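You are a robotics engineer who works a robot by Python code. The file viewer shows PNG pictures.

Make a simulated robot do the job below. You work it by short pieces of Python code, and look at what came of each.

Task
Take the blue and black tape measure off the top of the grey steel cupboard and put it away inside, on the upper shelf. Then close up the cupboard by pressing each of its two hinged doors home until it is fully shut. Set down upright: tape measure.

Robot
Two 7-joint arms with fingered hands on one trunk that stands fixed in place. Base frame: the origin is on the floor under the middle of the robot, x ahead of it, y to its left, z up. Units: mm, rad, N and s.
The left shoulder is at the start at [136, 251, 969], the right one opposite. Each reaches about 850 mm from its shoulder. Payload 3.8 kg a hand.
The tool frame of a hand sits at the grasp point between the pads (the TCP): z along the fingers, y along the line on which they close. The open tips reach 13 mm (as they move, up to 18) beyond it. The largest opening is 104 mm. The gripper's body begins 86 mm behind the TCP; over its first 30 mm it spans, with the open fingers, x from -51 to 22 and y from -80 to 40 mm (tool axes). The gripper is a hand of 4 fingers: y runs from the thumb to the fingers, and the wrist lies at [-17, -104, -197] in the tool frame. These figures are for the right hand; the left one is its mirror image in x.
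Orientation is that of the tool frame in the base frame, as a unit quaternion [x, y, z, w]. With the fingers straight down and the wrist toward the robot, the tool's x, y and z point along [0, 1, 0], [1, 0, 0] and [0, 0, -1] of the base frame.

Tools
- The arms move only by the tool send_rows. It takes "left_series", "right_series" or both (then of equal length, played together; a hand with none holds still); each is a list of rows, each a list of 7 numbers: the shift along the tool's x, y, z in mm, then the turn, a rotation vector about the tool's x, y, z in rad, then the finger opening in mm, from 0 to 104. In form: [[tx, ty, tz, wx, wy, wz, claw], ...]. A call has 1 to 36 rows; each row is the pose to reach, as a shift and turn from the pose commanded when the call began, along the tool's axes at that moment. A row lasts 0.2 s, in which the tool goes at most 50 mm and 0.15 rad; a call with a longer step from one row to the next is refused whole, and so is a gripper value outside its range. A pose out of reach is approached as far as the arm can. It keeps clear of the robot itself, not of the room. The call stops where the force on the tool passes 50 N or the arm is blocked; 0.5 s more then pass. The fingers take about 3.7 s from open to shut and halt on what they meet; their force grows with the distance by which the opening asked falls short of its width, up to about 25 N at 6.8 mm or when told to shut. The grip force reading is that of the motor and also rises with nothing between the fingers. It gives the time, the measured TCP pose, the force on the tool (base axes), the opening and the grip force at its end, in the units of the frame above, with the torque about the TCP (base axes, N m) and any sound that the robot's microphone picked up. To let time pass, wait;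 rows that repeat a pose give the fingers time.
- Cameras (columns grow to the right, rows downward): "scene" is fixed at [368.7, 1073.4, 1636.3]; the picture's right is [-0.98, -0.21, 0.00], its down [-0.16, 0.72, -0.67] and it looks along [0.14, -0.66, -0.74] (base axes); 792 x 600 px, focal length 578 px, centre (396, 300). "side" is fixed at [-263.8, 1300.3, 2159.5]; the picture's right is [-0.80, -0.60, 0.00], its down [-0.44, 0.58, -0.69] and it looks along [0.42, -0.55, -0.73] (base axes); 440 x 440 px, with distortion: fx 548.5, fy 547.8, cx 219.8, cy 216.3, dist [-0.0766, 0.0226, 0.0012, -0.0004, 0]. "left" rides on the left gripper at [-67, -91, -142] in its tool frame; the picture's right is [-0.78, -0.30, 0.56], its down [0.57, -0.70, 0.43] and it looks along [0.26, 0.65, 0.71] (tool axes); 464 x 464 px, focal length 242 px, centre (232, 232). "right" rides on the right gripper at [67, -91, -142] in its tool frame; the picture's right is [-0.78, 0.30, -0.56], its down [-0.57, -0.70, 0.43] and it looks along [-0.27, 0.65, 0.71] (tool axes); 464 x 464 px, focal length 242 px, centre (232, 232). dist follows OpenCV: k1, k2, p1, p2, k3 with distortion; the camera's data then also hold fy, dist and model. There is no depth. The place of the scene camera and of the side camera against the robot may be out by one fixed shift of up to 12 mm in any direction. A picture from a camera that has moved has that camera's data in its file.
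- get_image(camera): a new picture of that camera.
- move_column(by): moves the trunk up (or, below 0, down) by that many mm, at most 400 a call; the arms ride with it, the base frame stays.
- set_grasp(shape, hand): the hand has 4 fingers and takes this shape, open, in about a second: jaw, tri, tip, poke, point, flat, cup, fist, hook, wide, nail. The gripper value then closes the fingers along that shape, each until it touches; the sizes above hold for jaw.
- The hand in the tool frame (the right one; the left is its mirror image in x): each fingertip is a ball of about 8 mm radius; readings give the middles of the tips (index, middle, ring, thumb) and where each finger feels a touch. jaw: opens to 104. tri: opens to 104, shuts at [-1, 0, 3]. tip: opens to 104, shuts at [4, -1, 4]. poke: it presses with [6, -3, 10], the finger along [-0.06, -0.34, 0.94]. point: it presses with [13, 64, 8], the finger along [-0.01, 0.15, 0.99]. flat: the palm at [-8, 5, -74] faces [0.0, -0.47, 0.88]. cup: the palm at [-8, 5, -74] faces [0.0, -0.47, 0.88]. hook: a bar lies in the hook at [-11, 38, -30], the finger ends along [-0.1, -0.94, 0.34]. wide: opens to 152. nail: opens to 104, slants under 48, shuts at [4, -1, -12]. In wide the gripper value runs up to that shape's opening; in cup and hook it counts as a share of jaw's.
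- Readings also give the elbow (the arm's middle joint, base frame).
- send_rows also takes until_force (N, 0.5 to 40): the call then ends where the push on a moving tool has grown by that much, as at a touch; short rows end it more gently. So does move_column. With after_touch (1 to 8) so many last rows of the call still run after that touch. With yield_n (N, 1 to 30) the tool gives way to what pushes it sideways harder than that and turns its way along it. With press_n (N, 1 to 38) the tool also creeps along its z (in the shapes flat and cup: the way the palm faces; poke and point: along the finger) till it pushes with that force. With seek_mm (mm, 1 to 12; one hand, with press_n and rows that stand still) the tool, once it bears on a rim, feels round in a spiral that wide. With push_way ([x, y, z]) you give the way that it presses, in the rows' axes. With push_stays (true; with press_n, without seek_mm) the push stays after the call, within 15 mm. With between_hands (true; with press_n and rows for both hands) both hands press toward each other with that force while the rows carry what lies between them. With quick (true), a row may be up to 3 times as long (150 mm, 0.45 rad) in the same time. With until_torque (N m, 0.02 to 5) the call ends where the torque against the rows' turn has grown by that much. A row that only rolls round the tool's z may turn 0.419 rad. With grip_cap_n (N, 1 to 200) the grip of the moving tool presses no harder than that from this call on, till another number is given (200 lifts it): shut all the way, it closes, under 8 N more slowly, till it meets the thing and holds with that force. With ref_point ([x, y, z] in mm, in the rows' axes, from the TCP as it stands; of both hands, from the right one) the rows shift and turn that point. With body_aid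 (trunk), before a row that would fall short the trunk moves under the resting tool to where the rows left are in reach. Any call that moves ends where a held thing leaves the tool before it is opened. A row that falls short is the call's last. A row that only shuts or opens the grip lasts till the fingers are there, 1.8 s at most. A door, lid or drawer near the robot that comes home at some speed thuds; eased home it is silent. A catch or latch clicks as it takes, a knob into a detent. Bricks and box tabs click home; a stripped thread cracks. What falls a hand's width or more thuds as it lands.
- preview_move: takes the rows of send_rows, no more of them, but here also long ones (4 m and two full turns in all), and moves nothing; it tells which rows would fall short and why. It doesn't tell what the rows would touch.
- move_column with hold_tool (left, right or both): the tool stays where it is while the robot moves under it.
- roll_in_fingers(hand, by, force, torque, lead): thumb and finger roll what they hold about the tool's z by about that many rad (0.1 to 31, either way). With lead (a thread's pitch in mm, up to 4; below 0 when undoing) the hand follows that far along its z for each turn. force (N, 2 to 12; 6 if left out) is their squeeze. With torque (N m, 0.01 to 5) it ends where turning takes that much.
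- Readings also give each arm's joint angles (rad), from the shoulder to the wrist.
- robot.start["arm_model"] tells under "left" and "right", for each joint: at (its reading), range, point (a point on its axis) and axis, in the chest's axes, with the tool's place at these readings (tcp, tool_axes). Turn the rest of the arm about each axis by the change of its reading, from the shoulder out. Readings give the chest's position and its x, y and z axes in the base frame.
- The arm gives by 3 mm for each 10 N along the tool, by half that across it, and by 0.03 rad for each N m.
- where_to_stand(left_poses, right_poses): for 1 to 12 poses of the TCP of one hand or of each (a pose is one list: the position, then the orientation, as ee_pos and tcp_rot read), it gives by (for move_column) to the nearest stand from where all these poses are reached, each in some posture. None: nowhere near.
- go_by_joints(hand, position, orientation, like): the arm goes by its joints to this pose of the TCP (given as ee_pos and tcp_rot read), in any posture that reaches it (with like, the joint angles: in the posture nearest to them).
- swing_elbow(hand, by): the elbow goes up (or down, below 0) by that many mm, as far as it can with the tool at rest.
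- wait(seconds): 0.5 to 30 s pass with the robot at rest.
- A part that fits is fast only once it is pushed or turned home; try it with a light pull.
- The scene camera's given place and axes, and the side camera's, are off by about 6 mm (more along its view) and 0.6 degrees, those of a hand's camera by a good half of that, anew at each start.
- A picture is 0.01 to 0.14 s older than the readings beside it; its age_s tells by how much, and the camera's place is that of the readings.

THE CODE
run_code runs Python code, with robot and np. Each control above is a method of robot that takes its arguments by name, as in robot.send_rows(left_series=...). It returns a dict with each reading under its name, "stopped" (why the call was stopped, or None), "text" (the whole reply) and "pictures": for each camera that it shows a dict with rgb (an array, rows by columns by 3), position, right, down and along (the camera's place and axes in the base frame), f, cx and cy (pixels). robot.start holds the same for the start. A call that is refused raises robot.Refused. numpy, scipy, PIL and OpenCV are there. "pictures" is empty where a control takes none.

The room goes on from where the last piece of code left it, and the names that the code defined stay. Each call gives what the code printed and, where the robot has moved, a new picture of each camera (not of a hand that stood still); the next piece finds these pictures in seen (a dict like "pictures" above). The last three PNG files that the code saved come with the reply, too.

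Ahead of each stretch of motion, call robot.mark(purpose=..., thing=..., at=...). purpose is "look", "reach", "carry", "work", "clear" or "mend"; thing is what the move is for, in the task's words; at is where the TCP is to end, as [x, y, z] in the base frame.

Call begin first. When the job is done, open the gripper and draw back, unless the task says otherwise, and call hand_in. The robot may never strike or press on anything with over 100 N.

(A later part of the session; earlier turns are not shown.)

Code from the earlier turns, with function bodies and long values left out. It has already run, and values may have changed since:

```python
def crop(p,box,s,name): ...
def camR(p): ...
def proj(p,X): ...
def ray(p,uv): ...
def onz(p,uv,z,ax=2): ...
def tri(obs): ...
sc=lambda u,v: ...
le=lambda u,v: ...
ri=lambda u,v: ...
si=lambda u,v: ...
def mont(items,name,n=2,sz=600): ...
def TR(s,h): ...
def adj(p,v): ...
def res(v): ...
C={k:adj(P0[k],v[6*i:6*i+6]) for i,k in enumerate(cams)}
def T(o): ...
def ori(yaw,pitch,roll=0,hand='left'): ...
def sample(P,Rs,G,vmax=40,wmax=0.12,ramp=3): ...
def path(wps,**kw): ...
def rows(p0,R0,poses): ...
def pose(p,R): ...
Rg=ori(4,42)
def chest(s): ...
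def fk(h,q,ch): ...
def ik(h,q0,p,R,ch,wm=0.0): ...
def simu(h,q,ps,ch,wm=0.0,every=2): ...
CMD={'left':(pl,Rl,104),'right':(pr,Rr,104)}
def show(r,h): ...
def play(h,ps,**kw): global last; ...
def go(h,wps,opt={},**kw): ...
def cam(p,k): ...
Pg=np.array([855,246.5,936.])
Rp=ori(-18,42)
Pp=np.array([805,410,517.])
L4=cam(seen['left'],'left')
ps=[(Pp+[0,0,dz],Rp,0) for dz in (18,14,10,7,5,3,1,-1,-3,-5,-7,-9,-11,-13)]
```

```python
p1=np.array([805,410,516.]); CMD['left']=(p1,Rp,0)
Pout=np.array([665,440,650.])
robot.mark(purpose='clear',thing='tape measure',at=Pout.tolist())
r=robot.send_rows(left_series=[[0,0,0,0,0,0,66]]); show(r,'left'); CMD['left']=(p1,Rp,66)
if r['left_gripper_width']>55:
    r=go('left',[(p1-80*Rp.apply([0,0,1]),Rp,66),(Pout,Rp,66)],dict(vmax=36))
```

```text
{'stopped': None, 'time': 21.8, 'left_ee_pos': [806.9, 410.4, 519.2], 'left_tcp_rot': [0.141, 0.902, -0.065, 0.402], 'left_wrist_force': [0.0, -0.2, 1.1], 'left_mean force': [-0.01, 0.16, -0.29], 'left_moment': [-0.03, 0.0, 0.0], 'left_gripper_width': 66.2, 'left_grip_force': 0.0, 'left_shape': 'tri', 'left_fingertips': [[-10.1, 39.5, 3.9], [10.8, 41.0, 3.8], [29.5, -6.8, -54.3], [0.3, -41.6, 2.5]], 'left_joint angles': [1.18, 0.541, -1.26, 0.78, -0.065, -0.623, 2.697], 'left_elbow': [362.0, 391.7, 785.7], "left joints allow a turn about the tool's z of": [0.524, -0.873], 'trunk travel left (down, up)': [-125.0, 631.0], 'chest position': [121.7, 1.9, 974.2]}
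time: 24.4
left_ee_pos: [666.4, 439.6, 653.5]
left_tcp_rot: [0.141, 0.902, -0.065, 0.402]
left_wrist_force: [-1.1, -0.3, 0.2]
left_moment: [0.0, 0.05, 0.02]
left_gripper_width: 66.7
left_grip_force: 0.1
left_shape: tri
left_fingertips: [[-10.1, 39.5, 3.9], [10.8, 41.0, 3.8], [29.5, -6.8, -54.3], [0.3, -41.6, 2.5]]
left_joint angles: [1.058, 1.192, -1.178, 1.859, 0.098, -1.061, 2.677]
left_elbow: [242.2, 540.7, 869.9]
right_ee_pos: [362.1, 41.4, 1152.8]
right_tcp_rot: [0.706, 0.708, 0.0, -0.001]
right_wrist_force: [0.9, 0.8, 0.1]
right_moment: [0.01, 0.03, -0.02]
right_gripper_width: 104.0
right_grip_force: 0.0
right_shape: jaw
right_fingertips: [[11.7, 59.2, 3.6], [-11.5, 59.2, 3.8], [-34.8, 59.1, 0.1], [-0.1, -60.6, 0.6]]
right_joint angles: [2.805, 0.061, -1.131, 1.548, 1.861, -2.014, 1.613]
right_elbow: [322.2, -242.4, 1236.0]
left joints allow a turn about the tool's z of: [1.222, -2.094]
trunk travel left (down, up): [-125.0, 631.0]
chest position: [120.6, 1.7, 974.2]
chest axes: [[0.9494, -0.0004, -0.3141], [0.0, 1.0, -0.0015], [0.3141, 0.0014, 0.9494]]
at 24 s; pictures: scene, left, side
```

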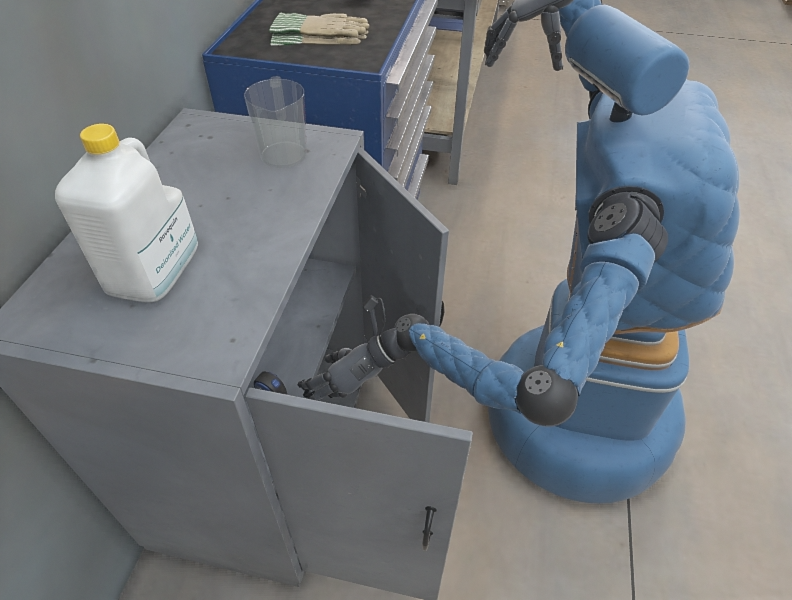

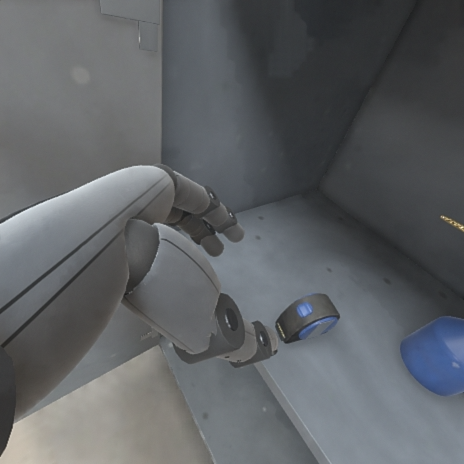

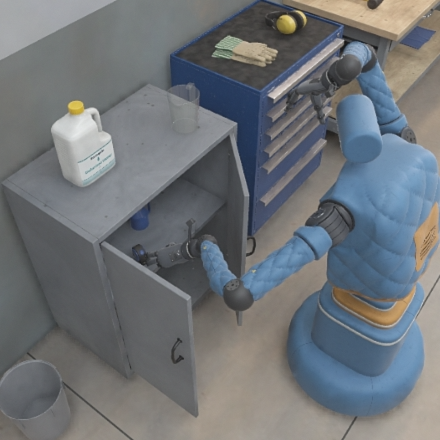

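```python
P5=dict(seen); L5=cam(seen['left'],'left')
print('button',tri([(L5,(304.5,309.5)),(C['scene'],(276,382.5))]))
HL=np.array([694,648,0.]); HR=np.array([694,-46,0.])
def doorpt(side,phi,r,s,z):
    a=np.radians(phi); k=1 if side=='L' else -1
    return (HL if k==1 else HR)+r*np.array([-np.sin(a),-k*np.cos(a),0])+s*np.array([-np.cos(a),k*np.sin(a),0])+[0,0,z]
def Lpose(phi,s=12): return (doorpt('L',phi,285,s,825),ori(-12-53*phi/90,24+11*phi/90),14)
wB=[([615,470,820],ori(-24,40),45),([550,550,935],ori(-38,38),25),([465,655,940],ori(-55,36),14),([415,705,885],ori(-63,35),14),Lpose(90,35)]
psB=path([CMD['left']]+wB,vmax=42); print(len(psB))
arc=[Lpose(a) for a in np.arange(90,-1,-10)]
print(robot.preview_move(left_series=rows(*CMD['left'][:2],psB+arc))['text'])
qq=simu('left',np.array(last['left_joint angles']),psB+arc,chest(last),0.3,1)
```

```text
button (array([781.253, 414.905, 546.193]), [[-1.3, 0.3], [-0.4, -0.5]])
18
every row is in reach
left fingertips at the last pose, as now bent (base frame): [[698.0, 400.0, 835.0], [690.0, 403.0, 816.0], [620.0, 368.0, 822.0], [676.0, 321.0, 827.0]]
0 [662. 440. 663.] q [ 1.05  1.2  -1.16  1.87  0.11 -1.06  2.66] el [240. 542. 873.] wr [480. 390. 782.] 0.0
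1 [657. 442. 689.] q [ 1.07  1.25 -1.13  1.93  0.16 -1.08  2.63] el [231. 549. 886.] wr [474. 393. 807.] 0.0
2 [647. 447. 727.] q [ 1.1   1.34 -1.09  2.02  0.25 -1.08  2.58] el [216. 558. 908.] wr [462. 401. 844.] 0.0
3 [636. 454. 764.] q [ 1.13  1.43 -1.05  2.08  0.34 -1.05  2.52] el [197. 567. 931.] wr [449. 414. 880.] 0.0
4 [623. 464. 800.] q [ 1.16  1.53 -1.01  2.13  0.45 -1.    2.46] el [174. 572. 956.] wr [434. 430. 915.] 0.0
5 [609. 475. 836.] q [ 1.18  1.64 -0.97  2.16  0.58 -0.92  2.38] el [148. 574. 981.] wr [418. 449. 949.] 0.0
6 [595. 490. 870.] q [ 1.21  1.74 -0.93  2.15  0.75 -0.82  2.25] el [ 122.  572. 1004.] wr [403. 474. 982.] 0.0
7 [581. 509. 902.] q [ 1.21  1.85 -0.89  2.1   0.96 -0.69  2.06] el [  95.  567. 1026.] wr [ 387.  504. 1012.] 0.0
8 [563. 533. 928.] q [ 1.23  1.95 -0.89  2.03  1.28 -0.55  1.73] el [  70.  559. 1044.] wr [ 369.  542. 1037.] 0.1
9 [539. 563. 936.] q [ 1.41  1.98 -1.04  1.91  1.7  -0.53  1.22] el [  49.  556. 1032.] wr [ 345.  590. 1043.] 0.1
10 [515. 594. 938.] q [ 1.61  1.98 -1.19  1.77  2.02 -0.64  0.78] el [  38.  557. 1008.] wr [ 323.  639. 1044.] 0.1
11 [490. 625. 940.] q [ 1.75  1.97 -1.28  1.61  2.22 -0.81  0.48] el [ 38. 559. 991.] wr [ 303.  688. 1043.] 0.0
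12 [464. 656. 940.] q [ 1.83  1.94 -1.31  1.41  2.35 -1.    0.25] el [ 46. 562. 982.] wr [ 282.  734. 1042.] 0.0
13 [440. 683. 926.] q [ 1.88  1.91 -1.38  1.22  2.44 -1.15  0.06] el [ 55. 564. 976.] wr [ 263.  774. 1026.] 0.0
14 [420. 702. 898.] q [ 1.92  1.88 -1.48  1.06  2.53 -1.26 -0.11] el [ 67. 567. 970.] wr [247. 804. 997.] 0.0
15 [411. 701. 860.] q [ 1.95  1.88 -1.63  1.03  2.63 -1.25 -0.24] el [ 67. 567. 963.] wr [243. 809. 959.] 0.0
16 [409. 690. 836.] q [ 1.97  1.9  -1.73  1.09  2.67 -1.2  -0.29] el [ 59. 565. 958.] wr [242. 800. 935.] 0.0
17 [409. 683. 825.] q [ 1.98  1.92 -1.76  1.13  2.68 -1.17 -0.31] el [ 54. 564. 956.] wr [242. 793. 924.] 0.0
18 [409. 660. 825.] q [ 1.96  1.98 -1.75  1.28  2.66 -1.09 -0.27] el [ 34. 558. 956.] wr [242. 770. 924.] 0.0
19 [411. 610. 825.] q [ 1.9   2.14 -1.73  1.64  2.62 -0.82 -0.13] el [-12. 539. 962.] wr [233. 705. 920.] 0.0
20 [422. 562. 825.] q [ 1.81  2.22 -1.71  1.92  2.57 -0.53  0.01] el [-36. 525. 978.] wr [234. 639. 917.] 0.0
21 [441. 516. 825.] q [ 1.63  2.23 -1.66  2.15  2.56 -0.19  0.13] el [ -33.  524. 1011.] wr [245. 575. 913.] 0.0
22 [468. 474. 825.] q [ 1.35  2.17 -1.52  2.33  2.69  0.18  0.13] el [   2.  534. 1050.] wr [265. 514. 909.] 0.1
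23 [502. 437. 825.] q [ 1.06  2.05 -1.26  2.45  2.86  0.54  0.11] el [  60.  550. 1065.] wr [294. 457. 905.] 0.1
24 [541. 407. 825.] q [ 0.21  2.14 -0.55  2.48  2.86  0.93  0.48] el [ 178.  531. 1126.] wr [331. 407. 901.] 0.3
25 [585. 384. 825.] q [-0.25  2.57 -0.33  2.41  2.86  1.15  1.03] el [ 302.  434. 1178.] wr [367. 385. 891.] 21.8
26 [633. 369. 825.] q [-0.35  2.57 -0.25  2.27  2.86  1.12  1.1 ] el [ 323.  432. 1161.] wr [404. 391. 877.] 61.3
27 [682. 363. 825.] q [-0.44  2.57 -0.17  2.1   2.86  1.06  1.16] el [ 341.  430. 1144.] wr [447. 401. 866.] 96.8
at 24 s; pictures: scene, side
```

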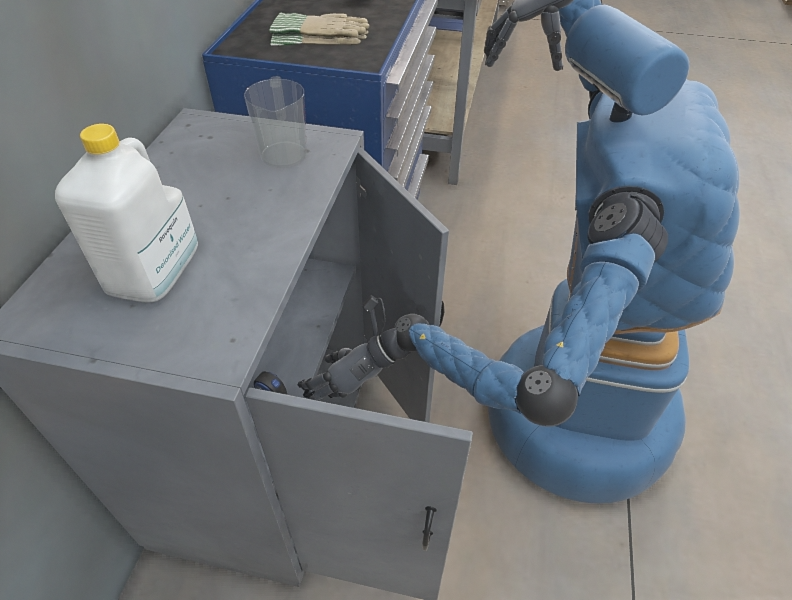

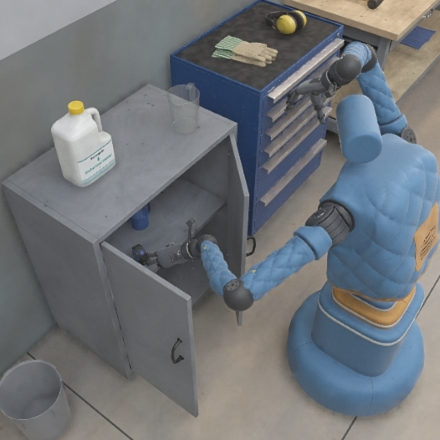

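```python
def Lpose(phi,s=13): return (doorpt('L',phi,280,s,830),ori(np.interp(phi,[0,30,60,90],[-10,-22,-40,-62]),np.interp(phi,[0,15,40,90],[30,36,50,48])),14)
wB=[([618,470,820],ori(-22,46),45),([555,550,935],ori(-34,50),25),([470,655,940],ori(-52,50),14),([420,700,885],ori(-61,48),14),Lpose(90,35)]
psB=path([CMD['left']]+wB,vmax=42); print(len(psB))
arc=[Lpose(a) for a in np.arange(90,-1,-10)]
print(robot.preview_move(left_series=rows(*CMD['left'][:2],psB+arc))['text'])
qq=simu('left',np.array(last['left_joint angles']),psB+arc,chest(last),0.3,1)
```

```text
17
every row is in reach
left fingertips at the last pose, as now bent (base frame): [[696.0, 405.0, 839.0], [686.0, 408.0, 821.0], [619.0, 371.0, 834.0], [676.0, 326.0, 831.0]]
0 [663. 440. 664.] q [ 1.06  1.2  -1.16  1.87  0.12 -1.07  2.65] el [240. 542. 873.] wr [481. 389. 783.] 0.0
1 [657. 442. 691.] q [ 1.09  1.25 -1.13  1.94  0.19 -1.1   2.6 ] el [233. 548. 887.] wr [477. 391. 812.] 0.0
2 [647. 448. 731.] q [ 1.13  1.33 -1.09  2.02  0.31 -1.13  2.51] el [220. 557. 908.] wr [468. 399. 855.] 0.0
3 [636. 456. 770.] q [ 1.18  1.41 -1.04  2.08  0.44 -1.14  2.42] el [204. 565. 930.] wr [457. 410. 896.] 0.0
4 [623. 466. 808.] q [ 1.22  1.49 -0.98  2.12  0.58 -1.13  2.31] el [185. 570. 951.] wr [445. 424. 937.] 0.0
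5 [609. 479. 845.] q [ 1.27  1.57 -0.93  2.13  0.73 -1.12  2.19] el [164. 573. 971.] wr [433. 441. 977.] 0.0
6 [595. 496. 880.] q [ 1.31  1.65 -0.87  2.11  0.9  -1.09  2.02] el [143. 574. 987.] wr [ 420.  464. 1015.] 0.0
7 [579. 517. 912.] q [ 1.34  1.73 -0.82  2.05  1.09 -1.04  1.82] el [ 121.  573. 1002.] wr [ 405.  494. 1050.] 0.0
8 [559. 546. 934.] q [ 1.38  1.82 -0.83  1.97  1.3  -0.96  1.56] el [  93.  568. 1016.] wr [ 385.  535. 1074.] 0.0
9 [533. 578. 937.] q [ 1.45  1.91 -0.93  1.88  1.54 -0.85  1.24] el [  66.  563. 1022.] wr [ 359.  583. 1077.] 0.0
10 [508. 611. 939.] q [ 1.55  1.95 -1.03  1.74  1.79 -0.86  0.87] el [  52.  560. 1015.] wr [ 335.  633. 1079.] 0.0
11 [481. 643. 940.] q [ 1.64  1.94 -1.1   1.58  1.99 -0.96  0.55] el [  48.  561. 1005.] wr [ 311.  682. 1080.] 0.0
12 [453. 672. 933.] q [ 1.72  1.93 -1.16  1.41  2.13 -1.08  0.28] el [ 50. 562. 996.] wr [ 287.  728. 1072.] 0.0
13 [430. 694. 906.] q [ 1.78  1.92 -1.28  1.27  2.26 -1.15  0.05] el [ 52. 563. 986.] wr [ 267.  764. 1042.] 0.0
14 [417. 698. 868.] q [ 1.83  1.94 -1.44  1.24  2.36 -1.12 -0.1 ] el [ 48. 562. 978.] wr [ 256.  775. 1003.] 0.0
15 [414. 689. 842.] q [ 1.85  1.97 -1.53  1.3   2.39 -1.06 -0.14] el [ 39. 560. 974.] wr [254. 767. 977.] 0.0
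16 [414. 683. 830.] q [ 1.86  1.98 -1.58  1.33  2.41 -1.02 -0.16] el [ 34. 558. 972.] wr [254. 761. 965.] 0.0
17 [414. 661. 830.] q [ 1.85  2.03 -1.57  1.46  2.39 -0.96 -0.1 ] el [ 20. 553. 974.] wr [254. 739. 965.] 0.0
18 [416. 612. 830.] q [ 1.72  2.16 -1.52  1.8   2.26 -0.68  0.17] el [-18. 535. 997.] wr [248. 669. 966.] 0.1
19 [426. 564. 830.] q [ 1.4   2.25 -1.4   2.08  2.1  -0.34  0.54] el [ -21.  520. 1058.] wr [253. 598. 967.] 0.1
20 [445. 519. 830.] q [ 0.74  2.4  -1.11  2.29  2.41  0.17  0.56] el [  57.  489. 1174.] wr [270. 530. 968.] 0.1
21 [471. 478. 830.] q [ 0.4   2.52 -0.86  2.43  2.72  0.45  0.56] el [ 135.  456. 1220.] wr [296. 470. 969.] 0.1
22 [504. 442. 830.] q [ 0.19  2.57 -0.68  2.47  2.86  0.63  0.64] el [ 191.  442. 1225.] wr [321. 436. 956.] 23.4
23 [543. 412. 830.] q [ 0.02  2.57 -0.55  2.45  2.86  0.81  0.82] el [ 235.  439. 1213.] wr [340. 418. 934.] 47.4
24 [586. 389. 830.] q [-0.12  2.57 -0.43  2.38  2.86  0.9   0.96] el [ 271.  437. 1197.] wr [369. 410. 916.] 68.3
25 [633. 375. 830.] q [-0.25  2.57 -0.32  2.25  2.86  0.93  1.06] el [ 301.  434. 1179.] wr [406. 409. 900.] 90.9
26 [681. 368. 830.] q [-0.37  2.57 -0.22  2.09  2.86  0.91  1.14] el [ 326.  432. 1159.] wr [449. 414. 886.] 112.5
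at 24 s; pictures: scene, side
```

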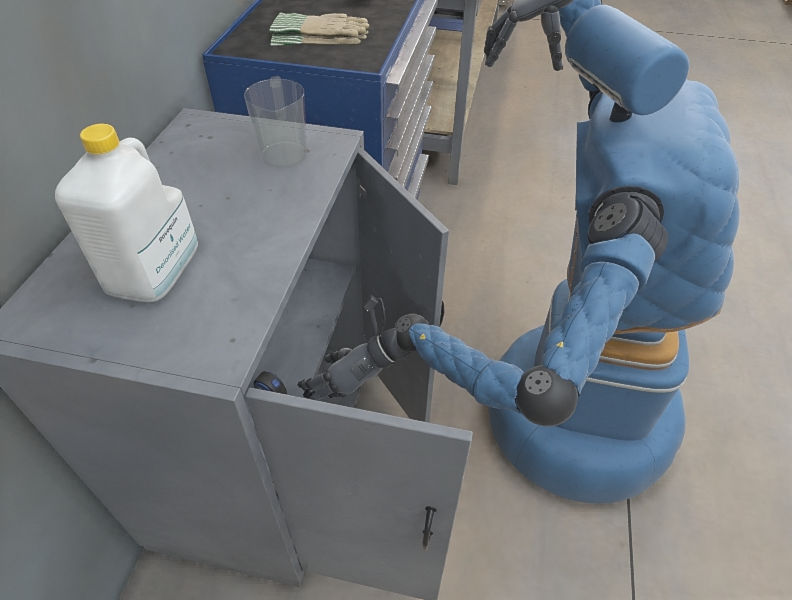

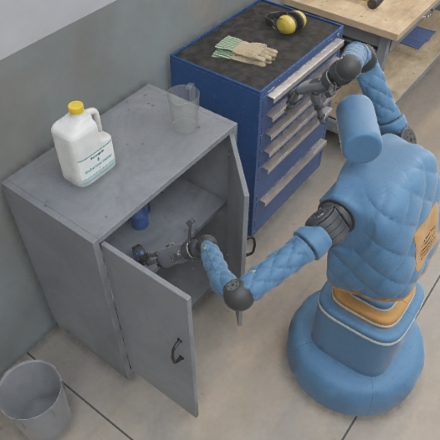

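```python
def Lpose(phi,s=13): return (doorpt('L',phi,np.interp(phi,[0,10,50,90],[275,275,225,225]),s,830),ori(np.interp(phi,[0,30,60,90],[-10,-20,-37,-62]),np.interp(phi,[0,15,45,90],[30,36,53,50])),14)
wB=[([622,470,820],ori(-22,46),45),([580,550,935],ori(-34,52),25),([515,655,940],ori(-52,52),14),([475,700,885],ori(-61,50),14),Lpose(90,35)]
psB=path([CMD['left']]+wB,vmax=42); print(len(psB))
arc=[Lpose(a) for a in np.arange(90,-1,-10)]
print(robot.preview_move(left_series=rows(*CMD['left'][:2],psB+arc))['text'])
qq=simu('left',np.array(last['left_joint angles']),psB+arc,chest(last),0.3,1)
```

```text
17
every row is in reach
left fingertips at the last pose, as now bent (base frame): [[696.0, 410.0, 839.0], [686.0, 413.0, 821.0], [619.0, 376.0, 834.0], [676.0, 331.0, 831.0]]
0 [662. 440. 663.] q [ 1.06  1.2  -1.16  1.87  0.12 -1.07  2.65] el [240. 542. 873.] wr [481. 389. 783.] 0.0
1 [657. 442. 689.] q [ 1.08  1.25 -1.13  1.94  0.18 -1.1   2.61] el [233. 548. 886.] wr [476. 391. 810.] 0.0
2 [647. 447. 727.] q [ 1.12  1.32 -1.09  2.01  0.29 -1.12  2.53] el [221. 557. 907.] wr [468. 398. 850.] 0.0
3 [638. 455. 765.] q [ 1.17  1.4  -1.04  2.07  0.42 -1.13  2.44] el [206. 564. 927.] wr [459. 409. 890.] 0.0
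4 [627. 465. 802.] q [ 1.21  1.47 -0.99  2.1   0.56 -1.13  2.33] el [190. 569. 947.] wr [450. 422. 931.] 0.0
5 [617. 477. 839.] q [ 1.26  1.54 -0.93  2.11  0.71 -1.13  2.19] el [174. 572. 964.] wr [441. 438. 971.] 0.0
6 [608. 493. 875.] q [ 1.31  1.59 -0.87  2.08  0.87 -1.13  2.02] el [160. 574. 976.] wr [ 434.  459. 1011.] 0.0
7 [598. 513. 907.] q [ 1.35  1.63 -0.81  2.01  1.04 -1.13  1.81] el [148. 574. 986.] wr [ 427.  487. 1048.] 0.0
8 [585. 541. 932.] q [ 1.38  1.69 -0.77  1.91  1.22 -1.09  1.57] el [132. 573. 996.] wr [ 415.  525. 1077.] 0.0
9 [566. 575. 937.] q [ 1.41  1.77 -0.83  1.81  1.44 -0.96  1.28] el [ 106.  571. 1007.] wr [ 396.  576. 1082.] 0.0
10 [545. 610. 939.] q [ 1.46  1.82 -0.91  1.67  1.68 -0.92  0.94] el [  92.  569. 1009.] wr [ 376.  627. 1083.] 0.0
11 [524. 643. 940.] q [ 1.53  1.82 -0.96  1.5   1.89 -0.98  0.6 ] el [  90.  569. 1005.] wr [ 357.  678. 1084.] 0.0
12 [501. 673. 932.] q [ 1.58  1.8  -1.02  1.32  2.06 -1.07  0.31] el [ 94. 570. 999.] wr [ 338.  726. 1075.] 0.0
13 [482. 695. 904.] q [ 1.61  1.79 -1.14  1.18  2.23 -1.11  0.07] el [ 97. 571. 993.] wr [ 322.  761. 1045.] 0.0
14 [472. 698. 867.] q [ 1.63  1.81 -1.29  1.16  2.36 -1.05 -0.08] el [ 92. 571. 990.] wr [ 314.  771. 1006.] 0.0
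15 [469. 689. 842.] q [ 1.63  1.83 -1.38  1.22  2.42 -0.98 -0.13] el [ 84. 570. 989.] wr [312. 763. 981.] 0.0
16 [469. 683. 830.] q [ 1.63  1.85 -1.42  1.26  2.45 -0.93 -0.15] el [ 79. 569. 988.] wr [311. 757. 970.] 0.0
17 [469. 661. 830.] q [ 1.62  1.89 -1.42  1.39  2.43 -0.87 -0.09] el [ 66. 566. 993.] wr [311. 735. 970.] 0.0
18 [470. 622. 830.] q [ 1.46  2.02 -1.35  1.71  2.28 -0.58  0.23] el [  34.  554. 1022.] wr [304. 671. 971.] 0.1
19 [478. 583. 830.] q [ 0.99  2.16 -1.12  1.96  2.19 -0.21  0.58] el [  47.  534. 1099.] wr [308. 607. 973.] 0.1
20 [493. 547. 830.] q [ 0.46  2.39 -0.89  2.15  2.5   0.19  0.64] el [ 123.  487. 1190.] wr [323. 544. 975.] 0.1
21 [513. 513. 830.] q [ 0.2   2.56 -0.73  2.25  2.75  0.38  0.69] el [ 187.  443. 1224.] wr [346. 493. 976.] 0.0
22 [531. 474. 830.] q [ 0.12  2.57 -0.64  2.32  2.86  0.54  0.71] el [ 209.  441. 1221.] wr [351. 462. 959.] 22.9
23 [558. 438. 830.] q [ 0.    2.57 -0.55  2.36  2.86  0.74  0.86] el [ 240.  439. 1211.] wr [357. 437. 936.] 46.8
24 [592. 406. 830.] q [-0.12  2.57 -0.44  2.33  2.86  0.87  0.98] el [ 272.  437. 1197.] wr [376. 421. 917.] 67.4
25 [633. 379. 830.] q [-0.25  2.57 -0.32  2.24  2.86  0.93  1.07] el [ 301.  434. 1179.] wr [406. 413. 900.] 91.5
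26 [681. 373. 830.] q [-0.36  2.57 -0.22  2.08  2.86  0.91  1.15] el [ 325.  432. 1159.] wr [449. 417. 887.] 110.3
at 24 s; pictures: scene, side
```

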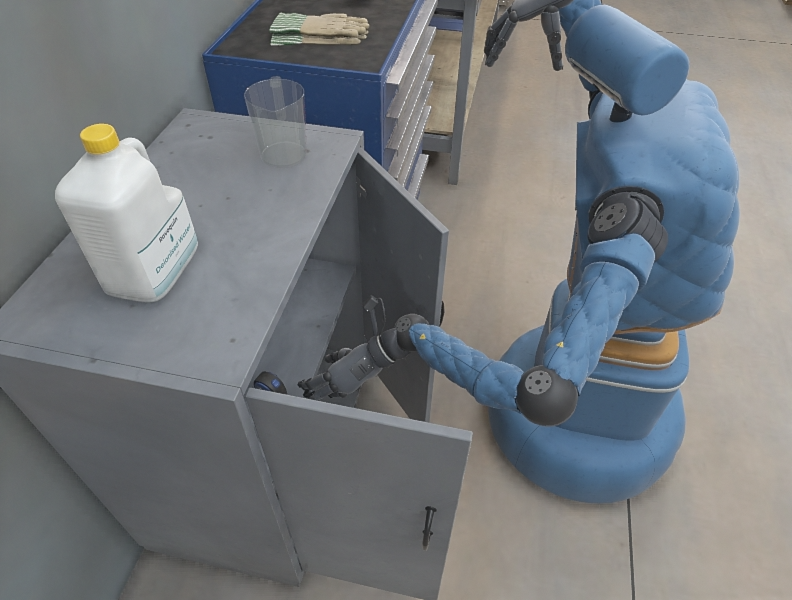

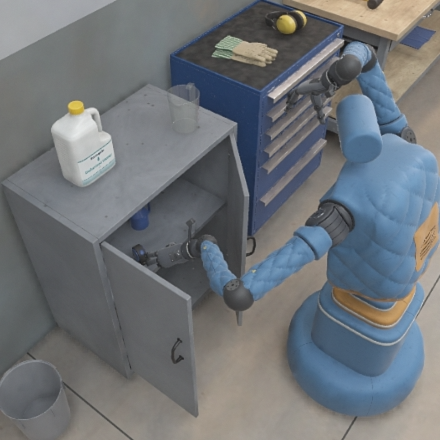

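```python
def mk(r0,p0,y0):
    def Lpose(phi,s=13): return (doorpt('L',phi,np.interp(phi,[0,10,50,90],[275,275,250,250]),s,830),ori(np.interp(phi,[0,30,60,90],[-10,-20,y0*0.6,y0]),np.interp(phi,[0,15,45,90],[32,40,p0,p0]),np.interp(phi,[0,20,50,90],[0,r0*.4,r0,r0])),14)
    wB=[([620,470,820],ori(-22,46),45),([570,550,935],ori(-32,p0,r0*.4),25),([495,655,940],ori(y0*.85,p0,r0*.8),14),([450,700,885],ori(y0,p0,r0),14),Lpose(90,35)]
    return Lpose,path([CMD['left']]+wB,vmax=42)
for a in ((-30,55,-60),(-45,55,-70),(-30,62,-60)):
    Lp,pb=mk(*a); print(a,len(pb),Lp(90)[1].apply([0,.6,.8]))
    qq=simu('left',np.array(last['left_joint angles']),pb+[Lp(x) for x in np.arange(90,-1,-6)],chest(last),0.3,3)
```

```text
(-30, 55, -60) 17 [ 0.557  0.075 -0.827]
0 [662. 440. 663.] q [ 1.06  1.2  -1.16  1.87  0.11 -1.06  2.66] el [239. 542. 873.] wr [480. 390. 782.] 0.0
3 [637. 455. 767.] q [ 1.16  1.41 -1.05  2.08  0.41 -1.11  2.43] el [203. 565. 930.] wr [456. 411. 890.] 0.0
6 [602. 494. 877.] q [ 1.33  1.57 -0.85  2.08  0.91 -1.22  2.04] el [165. 573. 974.] wr [ 435.  455. 1020.] 0.0
9 [552. 577. 937.] q [ 1.44  1.69 -0.74  1.82  1.32 -1.32  1.55] el [129. 573. 997.] wr [ 407.  553. 1105.] 0.0
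12 [479. 673. 932.] q [ 1.49  1.82 -0.85  1.45  1.7  -1.29  0.94] el [  90.  569. 1010.] wr [ 346.  685. 1111.] 0.0
15 [444. 689. 842.] q [ 1.51  1.93 -1.2   1.48  1.88 -1.03  0.75] el [  58.  562. 1012.] wr [ 318.  711. 1025.] 0.0
18 [444. 635. 830.] q [ 1.45  2.03 -1.21  1.78  1.75 -0.9   1.08] el [  33.  552. 1029.] wr [ 316.  646. 1013.] 0.0
21 [460. 558. 830.] q [ 1.37  2.04 -1.1   2.14  1.36 -0.99  1.84] el [  36.  551. 1041.] wr [ 334.  537. 1013.] 0.0
24 [499. 490. 830.] q [ 1.33  1.79 -0.93  2.29  1.14 -1.35  2.33] el [ 106.  571. 1008.] wr [ 377.  444. 1011.] 0.0
27 [551. 427. 830.] q [ 1.3   1.51 -0.91  2.36  0.84 -1.54  2.59] el [182. 571. 960.] wr [402. 370. 986.] 0.0
30 [624. 383. 830.] q [ 1.29  1.22 -0.96  2.26  0.46 -1.62  2.63] el [257. 545. 907.] wr [447. 318. 949.] 0.0
32 [681. 373. 830.] q [ 1.29  1.07 -1.01  2.1   0.21 -1.56  2.61] el [291. 521. 882.] wr [490. 301. 920.] 0.0
(-45, 55, -70) 17 [ 0.437  0.04  -0.899]
0 [662. 440. 663.] q [ 1.06  1.2  -1.16  1.87  0.11 -1.06  2.66] el [239. 542. 873.] wr [480. 390. 782.] 0.0
3 [637. 455. 767.] q [ 1.16  1.41 -1.05  2.08  0.41 -1.11  2.43] el [203. 565. 930.] wr [456. 411. 890.] 0.0
6 [602. 494. 877.] q [ 1.34  1.56 -0.84  2.07  0.91 -1.25  2.06] el [168. 573. 973.] wr [ 437.  453. 1022.] 0.0
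9 [552. 577. 937.] q [ 1.46  1.63 -0.71  1.78  1.3  -1.45  1.6 ] el [146. 574. 989.] wr [ 417.  552. 1113.] 0.0
12 [479. 673. 932.] q [ 1.47  1.7  -0.72  1.34  1.62 -1.51  0.97] el [123. 573. 999.] wr [ 367.  694. 1124.] 0.0
15 [444. 689. 842.] q [ 1.43  1.85 -1.07  1.38  1.83 -1.23  0.82] el [  86.  568. 1010.] wr [ 343.  718. 1039.] 0.0
18 [444. 635. 830.] q [ 1.4   1.96 -1.11  1.69  1.76 -1.1   1.14] el [  56.  559. 1027.] wr [ 340.  654. 1027.] 0.0
21 [460. 558. 830.] q [ 1.32  1.97 -1.    2.05  1.49 -1.15  1.87] el [  57.  557. 1038.] wr [ 355.  546. 1027.] 0.0
24 [499. 490. 830.] q [ 1.28  1.72 -0.82  2.2   1.28 -1.48  2.41] el [ 125.  573. 1001.] wr [ 397.  451. 1025.] 0.0
27 [551. 427. 830.] q [ 1.27  1.45 -0.81  2.31  0.93 -1.64  2.67] el [196. 568. 951.] wr [415. 370. 997.] 0.0
30 [624. 383. 830.] q [ 1.26  1.19 -0.9   2.25  0.49 -1.66  2.64] el [261. 541. 901.] wr [451. 317. 954.] 0.0
32 [681. 373. 830.] q [ 1.26  1.06 -0.98  2.1   0.2  -1.56  2.59] el [291. 519. 877.] wr [490. 301. 920.] 0.0
(-30, 62, -60) 17 [ 0.505  0.164 -0.847]
0 [662. 440. 663.] q [ 1.06  1.2  -1.16  1.87  0.11 -1.06  2.66] el [239. 542. 873.] wr [480. 390. 782.] 0.0
3 [637. 455. 767.] q [ 1.16  1.41 -1.05  2.08  0.41 -1.11  2.43] el [202. 565. 930.] wr [456. 411. 890.] 0.0
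6 [602. 494. 877.] q [ 1.35  1.54 -0.84  2.06  0.92 -1.29  1.99] el [173. 572. 970.] wr [ 441.  452. 1026.] 0.0
9 [552. 577. 937.] q [ 1.49  1.58 -0.71  1.79  1.22 -1.52  1.49] el [158. 573. 984.] wr [ 424.  541. 1117.] 0.0
12 [479. 673. 932.] q [ 1.5   1.78 -0.81  1.49  1.56 -1.37  0.97] el [ 100.  571. 1005.] wr [ 359.  667. 1120.] 0.0
15 [444. 689. 842.] q [ 1.5   1.93 -1.16  1.55  1.72 -1.07  0.84] el [  60.  563. 1013.] wr [ 329.  691. 1033.] 0.0
18 [444. 635. 830.] q [ 1.46  2.01 -1.17  1.83  1.58 -1.    1.17] el [  39.  555. 1026.] wr [ 329.  627. 1021.] 0.0
21 [460. 558. 830.] q [ 1.4   1.96 -1.05  2.14  1.3  -1.18  1.84] el [  54.  558. 1029.] wr [ 351.  522. 1021.] 0.0
24 [499. 490. 830.] q [ 1.37  1.68 -0.91  2.25  1.14 -1.56  2.27] el [134. 574. 991.] wr [ 396.  433. 1020.] 0.0
27 [551. 427. 830.] q [ 1.34  1.46 -0.91  2.33  0.87 -1.62  2.53] el [194. 569. 955.] wr [411. 367. 993.] 0.0
30 [624. 383. 830.] q [ 1.29  1.22 -0.97  2.26  0.46 -1.62  2.63] el [257. 545. 908.] wr [447. 318. 949.] 0.0
32 [681. 373. 830.] q [ 1.29  1.07 -1.01  2.1   0.21 -1.56  2.61] el [291. 521. 882.] wr [490. 301. 920.] 0.0
at 24 s; pictures: none, as the robot has not moved
```

```python
def Lpose(phi,s=14): return (doorpt('L',phi,np.interp(phi,[0,10,50,90],[280,280,250,250]),s,832),ori(np.interp(phi,[0,30,60,90],[-10,-22,-42,-68]),np.interp(phi,[0,15,45,90],[30,37,53,52]),np.interp(phi,[0,20,50,90],[0,-13,-33,-33])),0)
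wB=[([620,470,820],ori(-22,46),40),([570,550,938],ori(-34,52,-13),20),([495,655,942],ori(-57,52,-26),0),([450,702,888],ori(-68,52,-33),0),Lpose(90,36)]
psB=path([CMD['left']]+wB,vmax=42); arc=[Lpose(a) for a in np.arange(90,-1,-6)]
pv=robot.preview_move(left_series=rows(*CMD['left'][:2],psB+arc))['text']; print(pv)
qq=simu('left',np.array(last['left_joint angles']),psB+arc,chest(last),0.3,3)
if pv.startswith('every row') and qq[5]<-1:
    robot.mark(purpose='reach',thing='left hinged door of the cupboard',at=psB[-1][0].tolist())
    r=play('left',psB)
```

```text
every row is in reach
left fingertips at the last pose, as now bent (base frame): [[695.0, 405.0, 841.0], [685.0, 408.0, 823.0], [618.0, 371.0, 836.0], [675.0, 326.0, 833.0]]
0 [662. 440. 663.] q [ 1.06  1.2  -1.16  1.87  0.11 -1.06  2.65] el [239. 542. 873.] wr [480. 390. 782.] 0.0
3 [636. 456. 768.] q [ 1.17  1.41 -1.04  2.08  0.41 -1.12  2.43] el [203. 565. 930.] wr [456. 411. 892.] 0.0
6 [602. 494. 879.] q [ 1.33  1.59 -0.85  2.08  0.91 -1.19  2.05] el [161. 574. 977.] wr [ 433.  458. 1020.] 0.0
9 [552. 577. 940.] q [ 1.43  1.72 -0.75  1.8   1.4  -1.24  1.51] el [ 121.  573. 1001.] wr [ 401.  566. 1104.] 0.0
12 [479. 674. 934.] q [ 1.48  1.78 -0.82  1.34  1.79 -1.34  0.8 ] el [ 102.  571. 1005.] wr [ 347.  708. 1111.] 0.0
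15 [444. 691. 844.] q [ 1.48  1.87 -1.16  1.35  2.01 -1.12  0.57] el [  75.  567. 1008.] wr [ 322.  735. 1025.] 0.0
18 [444. 636. 832.] q [ 1.43  2.   -1.2   1.68  1.92 -0.94  0.88] el [  42.  555. 1027.] wr [ 318.  669. 1013.] 0.0
21 [460. 559. 832.] q [ 1.31  2.06 -1.08  2.08  1.51 -0.89  1.68] el [  34.  547. 1052.] wr [ 331.  556. 1014.] 0.0
24 [498. 490. 832.] q [ 1.25  1.85 -0.89  2.27  1.2  -1.24  2.29] el [  94.  567. 1023.] wr [ 372.  457. 1013.] 0.0
27 [549. 426. 832.] q [ 1.23  1.55 -0.85  2.38  0.84 -1.46  2.62] el [170. 573. 968.] wr [394. 376. 985.] 0.0
30 [622. 378. 832.] q [ 1.22  1.22 -0.91  2.29  0.42 -1.6   2.66] el [251. 546. 902.] wr [439. 317. 944.] 0.0
32 [680. 368. 832.] q [ 1.24  1.05 -0.97  2.11  0.16 -1.56  2.62] el [291. 518. 873.] wr [486. 296. 916.] 0.0
time: 28.3
left_ee_pos: [443.7, 683.3, 833.1]
left_tcp_rot: [0.283, 0.902, -0.251, 0.208]
left_wrist_force: [0.2, 0.1, -0.4]
left_moment: [-0.03, -0.02, 0.02]
left_gripper_width: 0.0
left_grip_force: 3.0
left_shape: tri
left_fingertips: [[-7.1, 4.4, 4.2], [10.7, 4.0, 3.4], [29.4, -6.3, -59.9], [0.3, -6.9, 1.9]]
left_joint angles: [1.576, 1.897, -1.246, 1.41, 1.976, -1.105, 0.607]
left_elbow: [64.1, 565.7, 999.9]
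right_ee_pos: [362.1, 41.5, 1153.0]
right_tcp_rot: [0.706, 0.708, -0.001, -0.002]
right_wrist_force: [-0.3, -0.4, -0.3]
right_moment: [-0.01, 0.02, -0.05]
right_gripper_width: 104.0
right_grip_force: 0.0
right_shape: jaw
right_fingertips: [[11.7, 59.2, 3.6], [-11.5, 59.2, 3.8], [-34.8, 59.1, 0.1], [-0.1, -60.6, 0.6]]
right_joint angles: [2.803, 0.063, -1.131, 1.548, 1.861, -2.014, 1.613]
right_elbow: [322.5, -243.3, 1233.6]
left joints allow a turn about the tool's z of: [1.222, -1.222]
trunk travel left (down, up): [-125.0, 631.0]
chest position: [121.2, 2.3, 973.8]
chest axes: [[0.9496, -0.0006, -0.3135], [-0.0001, 1.0, -0.0021], [0.3135, 0.002, 0.9496]]
at 28 s; pictures: scene, left, side
```

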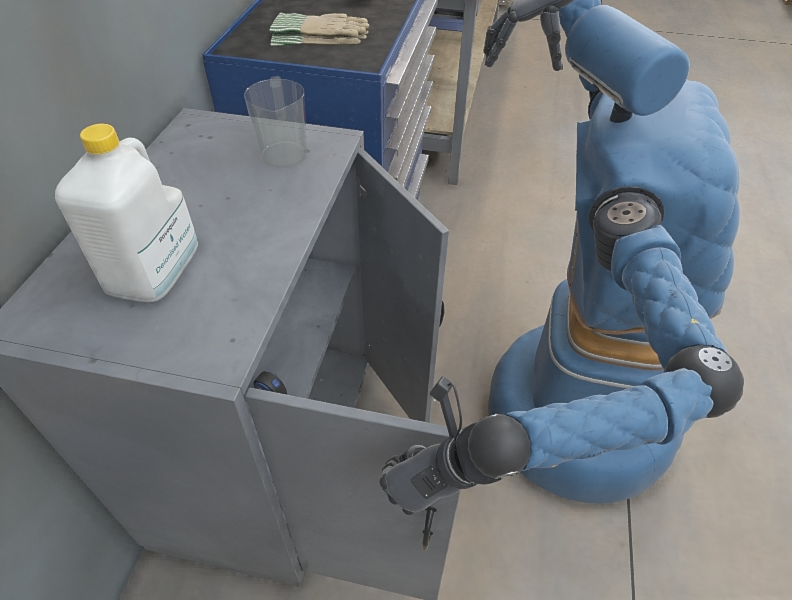

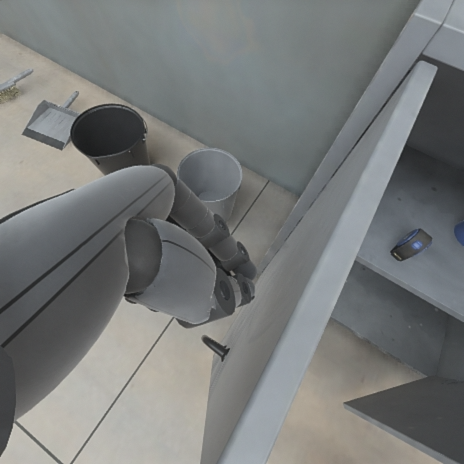

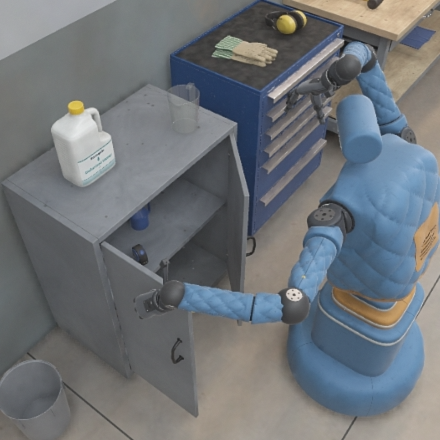

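```python
P6=dict(seen)
robot.mark(purpose='work',thing='left hinged door of the cupboard',at=Lpose(0)[0].tolist())
ps=path([CMD['left']]+[Lpose(a) for a in np.arange(90,8,-9)],vmax=17,ramp=5); print(len(ps))
r=play('left',ps)
```

```text
27
time: 34.2
left_ee_pos: [637.1, 374.0, 834.5]
left_tcp_rot: [0.059, 0.881, -0.08, 0.463]
left_wrist_force: [-0.1, 0.0, -0.5]
left_moment: [0.0, -0.01, -0.01]
left_gripper_width: 0.0
left_grip_force: 3.3
left_shape: tri
left_fingertips: [[-7.2, 2.5, 4.2], [10.8, 2.8, 3.2], [29.4, -6.8, -57.6], [0.7, -7.9, 3.3]]
left_joint angles: [1.306, 1.194, -1.005, 2.265, 0.372, -1.602, 2.683]
left_elbow: [264.6, 542.7, 905.5]
right_ee_pos: [362.0, 41.5, 1152.8]
right_tcp_rot: [0.706, 0.708, 0.0, -0.001]
right_wrist_force: [0.2, -0.2, 0.0]
right_moment: [0.01, -0.03, 0.03]
right_gripper_width: 104.0
right_grip_force: 0.0
right_shape: jaw
right_fingertips: [[11.7, 59.2, 3.6], [-11.5, 59.2, 3.8], [-34.8, 59.1, 0.1], [-0.1, -60.6, 0.6]]
right_joint angles: [2.806, 0.059, -1.131, 1.546, 1.861, -2.014, 1.613]
right_elbow: [321.9, -243.1, 1233.3]
left joints allow a turn about the tool's z of: [1.92, -0.873]
trunk travel left (down, up): [-125.0, 631.0]
chest position: [120.8, 1.6, 973.2]
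chest axes: [[0.9494, -0.0004, -0.3141], [0.0, 1.0, -0.0014], [0.3141, 0.0013, 0.9494]]
heard: click
at 34 s; pictures: scene, left, side
```

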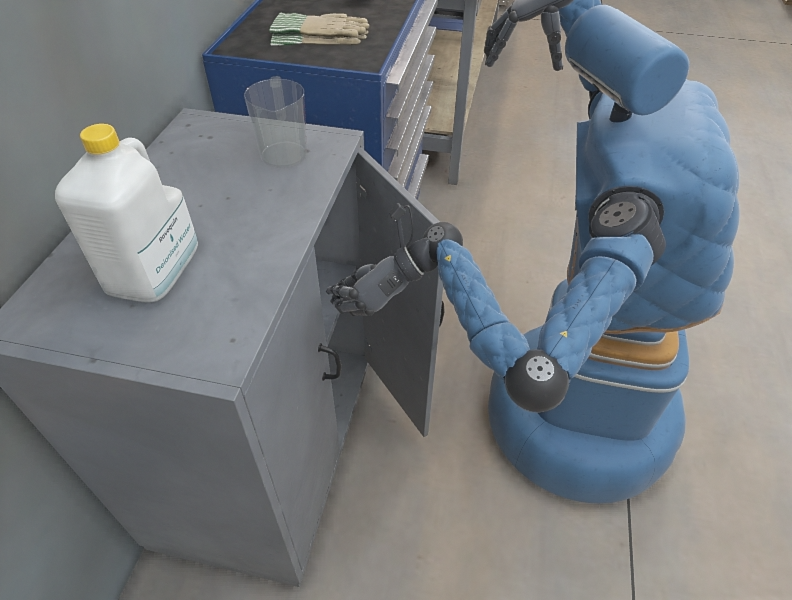

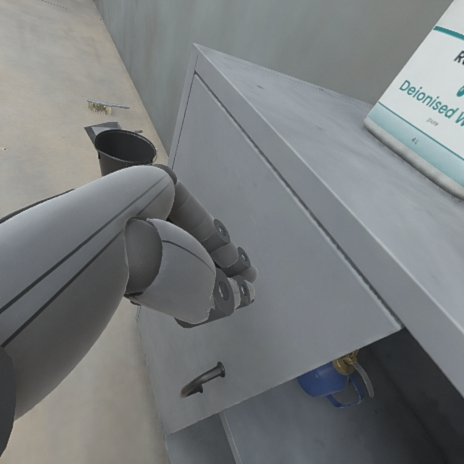

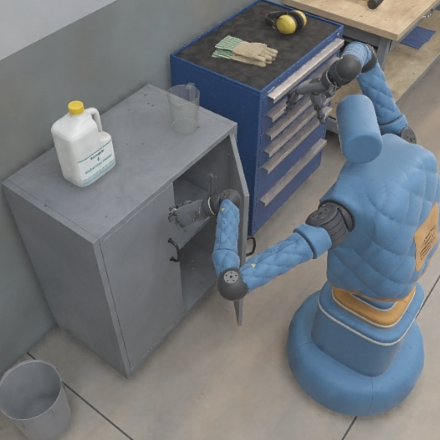

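```python
P7=dict(seen)
pA,RA,_=CMD['left']; R1=Lpose(0)[1]
ps=[(np.array([x,pA[1]-(x-pA[0])*0.08,832]),RA,0) for x in (642,647,652,657,662,667,672,676,679,681.5,683.5,685,686.5,688,689.5,691,692.5,694)]
r=play('left',ps,until_force=8)
```

```text
time: 39.1
left_ee_pos: [680.4, 370.2, 835.0]
left_tcp_rot: [0.058, 0.881, -0.079, 0.463]
left_wrist_force: [-3.0, 0.1, -0.7]
left_moment: [0.02, -0.03, 0.03]
left_gripper_width: 0.0
left_grip_force: 2.2
left_shape: tri
left_fingertips: [[-7.2, 2.5, 4.2], [10.8, 2.8, 3.2], [29.4, -6.3, -57.4], [2.0, -8.5, 2.9]]
left_touch: [[-8.8, 1.7, 8.1], -, -, -]
left_joint angles: [1.333, 1.084, -0.995, 2.108, 0.351, -1.571, 2.608]
left_elbow: [292.2, 522.7, 893.1]
right_ee_pos: [361.9, 41.5, 1152.9]
right_tcp_rot: [0.707, 0.708, 0.0, -0.001]
right_wrist_force: [-0.9, 0.5, -0.2]
right_moment: [0.02, -0.01, -0.01]
right_gripper_width: 104.0
right_grip_force: 0.1
right_shape: jaw
right_fingertips: [[11.7, 59.2, 3.6], [-11.5, 59.2, 3.8], [-34.8, 59.1, 0.1], [-0.1, -60.6, 0.6]]
right_joint angles: [2.806, 0.059, -1.131, 1.546, 1.861, -2.014, 1.613]
right_elbow: [321.9, -243.1, 1233.3]
left joints allow a turn about the tool's z of: [1.745, -1.047]
trunk travel left (down, up): [-125.0, 631.0]
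chest position: [120.6, 1.7, 973.3]
chest axes: [[0.9495, -0.0006, -0.3139], [0.0002, 1.0, -0.0014], [0.3139, 0.0013, 0.9495]]
stopped in row 12 (left hand): the force on the tool changed by as much as was asked; the commanded pose now lies on the row's line, as far along as the tool got
at 39 s; pictures: scene, left, side
```

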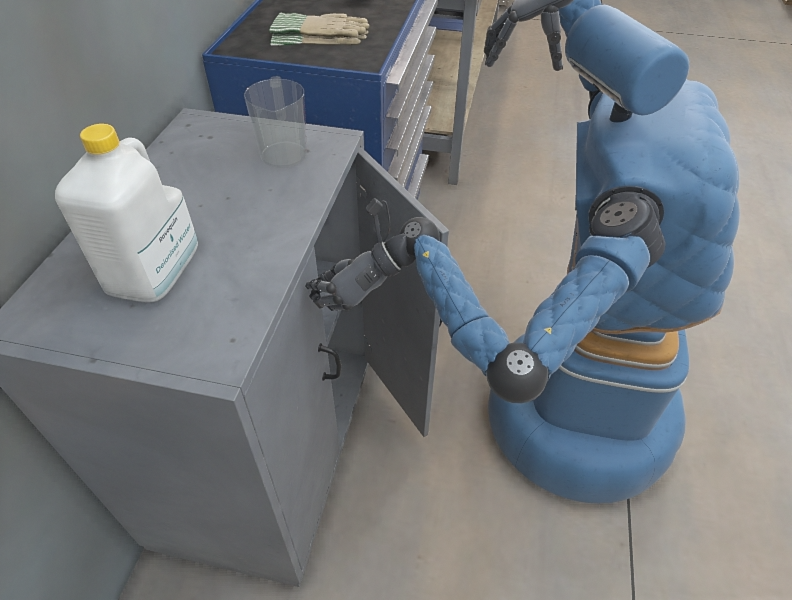

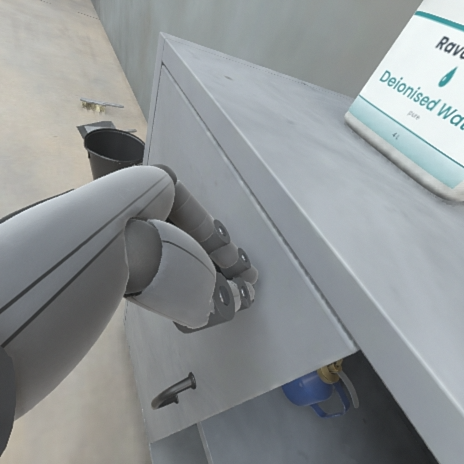

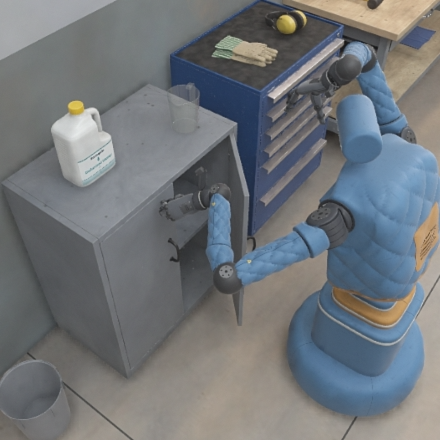

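```python
P8=dict(seen)
PL=np.array([540,490,910.])
robot.mark(purpose='clear',thing='left hinged door of the cupboard',at=PL.tolist())
r=go('left',[([625,400,850],ori(-18,38,-6),15),(PL,ori(-30,50,-15),70)],dict(vmax=40))
def Rpose(phi,s=14): return (doorpt('R',phi,265,s,832),ori(np.interp(phi,[0,8,45],[32,32,55]),np.interp(phi,[0,8,45],[30,30,42]),0,'right'),0)
wC=[([410,70,1000],ori(70,60,0,'right'),40),Rpose(45,40)]
psC=path([CMD['right']]+wC,vmax=36); arc=[Rpose(a) for a in np.arange(45,-1,-5)]
print(len(psC),robot.preview_move(right_series=rows(*CMD['right'][:2],psC+arc))['text'])
qq=simu('right',np.array(last['right_joint angles']),psC+arc,chest(last),0.3,2)
```

```text
time: 41.2
left_ee_pos: [539.2, 489.9, 911.2]
left_tcp_rot: [0.126, 0.931, -0.13, 0.316]
left_wrist_force: [0.6, -0.1, -0.7]
left_moment: [0.01, 0.01, -0.01]
left_gripper_width: 66.3
left_grip_force: 0.1
left_shape: tri
left_fingertips: [[-11.1, 41.7, 4.2], [10.0, 41.7, 3.2], [30.3, -7.0, -54.2], [0.1, -43.3, 3.6]]
left_joint angles: [1.377, 1.756, -0.759, 2.196, 1.19, -1.299, 2.056]
left_elbow: [115.8, 571.6, 1007.0]
right_ee_pos: [361.8, 41.7, 1152.9]
right_tcp_rot: [0.706, 0.708, 0.0, -0.001]
right_wrist_force: [0.1, -1.0, 0.4]
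right_moment: [0.02, 0.0, 0.02]
right_gripper_width: 104.0
right_grip_force: 0.0
right_shape: jaw
right_fingertips: [[11.7, 59.2, 3.6], [-11.5, 59.2, 3.8], [-34.8, 59.1, 0.1], [-0.1, -60.6, 0.6]]
right_joint angles: [2.805, 0.061, -1.131, 1.546, 1.861, -2.014, 1.613]
right_elbow: [322.7, -242.1, 1232.8]
left joints allow a turn about the tool's z of: [1.047, -1.222]
trunk travel left (down, up): [-125.0, 631.0]
chest position: [120.3, 1.9, 973.3]
chest axes: [[0.9495, -0.0005, -0.3137], [0.0, 1.0, -0.0017], [0.3137, 0.0016, 0.9495]]
13 right hand would fall short: row 6, 7, 8, 9, 10, 11, 12, 13, 14, 15, 16, 17, 18, 19, 20, 21, 22, 23 (row 6: the arm would meet the robot's body; short by 34.0 mm and 0.105 rad; no clear posture reaches the last pose from here; it does with the tool turned by [0.105, 0.07, 0.227] rad about the base axes; with body_aid the robot looks for a place from which the rows are in reach)
right fingertips at the last pose, as now bent (base frame): [[717.0, 171.0, 841.0], [709.0, 165.0, 821.0], [695.0, 158.0, 802.0], [648.0, 268.0, 832.0]]
0 [ 365.   43. 1146.] q [ 2.78  0.07 -1.14  1.58  1.85 -1.99  1.66] el [ 328. -247. 1228.] wr [ 260.   21. 1342.] 0.0
2 [ 377.   49. 1105.] q [ 2.7   0.13 -1.16  1.79  1.8  -1.88  1.94] el [ 349. -266. 1211.] wr [ 264.    8. 1294.] 0.0
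4 [ 393.   60. 1050.] q [ 2.6   0.17 -1.22  2.01  1.67 -1.76  2.28] el [ 372. -279. 1187.] wr [ 269.   -1. 1225.] 0.0
6 [415.  73. 987.] q [ 2.49  0.15 -1.34  2.19  1.45 -1.69  2.63] el [ 397. -272. 1158.] wr [ 275.    1. 1145.] 0.0
8 [439.  88. 924.] q [ 2.37  0.08 -1.51  2.27  1.18 -1.69  2.92] el [ 421. -247. 1121.] wr [ 283.   13. 1065.] 0.0
10 [465. 104. 862.] q [ 2.06 -0.   -1.6   2.24  0.81 -1.87  3.  ] el [ 453. -220. 1023.] wr [295.  32. 988.] 0.0
12 [478. 113. 832.] q [ 1.94 -0.03 -1.66  2.18  0.64 -1.91  3.  ] el [ 456. -210.  982.] wr [303.  44. 951.] 0.0
14 [513. 148. 832.] q [ 1.91 -0.11 -1.65  1.98  0.59 -1.86  2.95] el [ 453. -186.  972.] wr [332.  86. 947.] 0.0
16 [549. 176. 832.] q [ 1.87 -0.21 -1.65  1.76  0.52 -1.84  2.96] el [ 445. -155.  960.] wr [358. 130. 937.] 0.0
18 [590. 198. 832.] q [ 1.83 -0.3  -1.65  1.51  0.45 -1.8   2.95] el [ 434. -126.  950.] wr [391. 169. 928.] 0.0
20 [634. 213. 832.] q [ 1.74 -0.4  -1.59  1.23  0.29 -1.75  2.89] el [417. -97. 926.] wr [428. 202. 918.] 0.6
22 [680. 219. 832.] q [ 1.73 -0.4  -1.57  1.08  0.26 -1.61  2.85] el [417. -97. 924.] wr [471. 197. 916.] 13.0
at 41 s; pictures: scene, left, side
```

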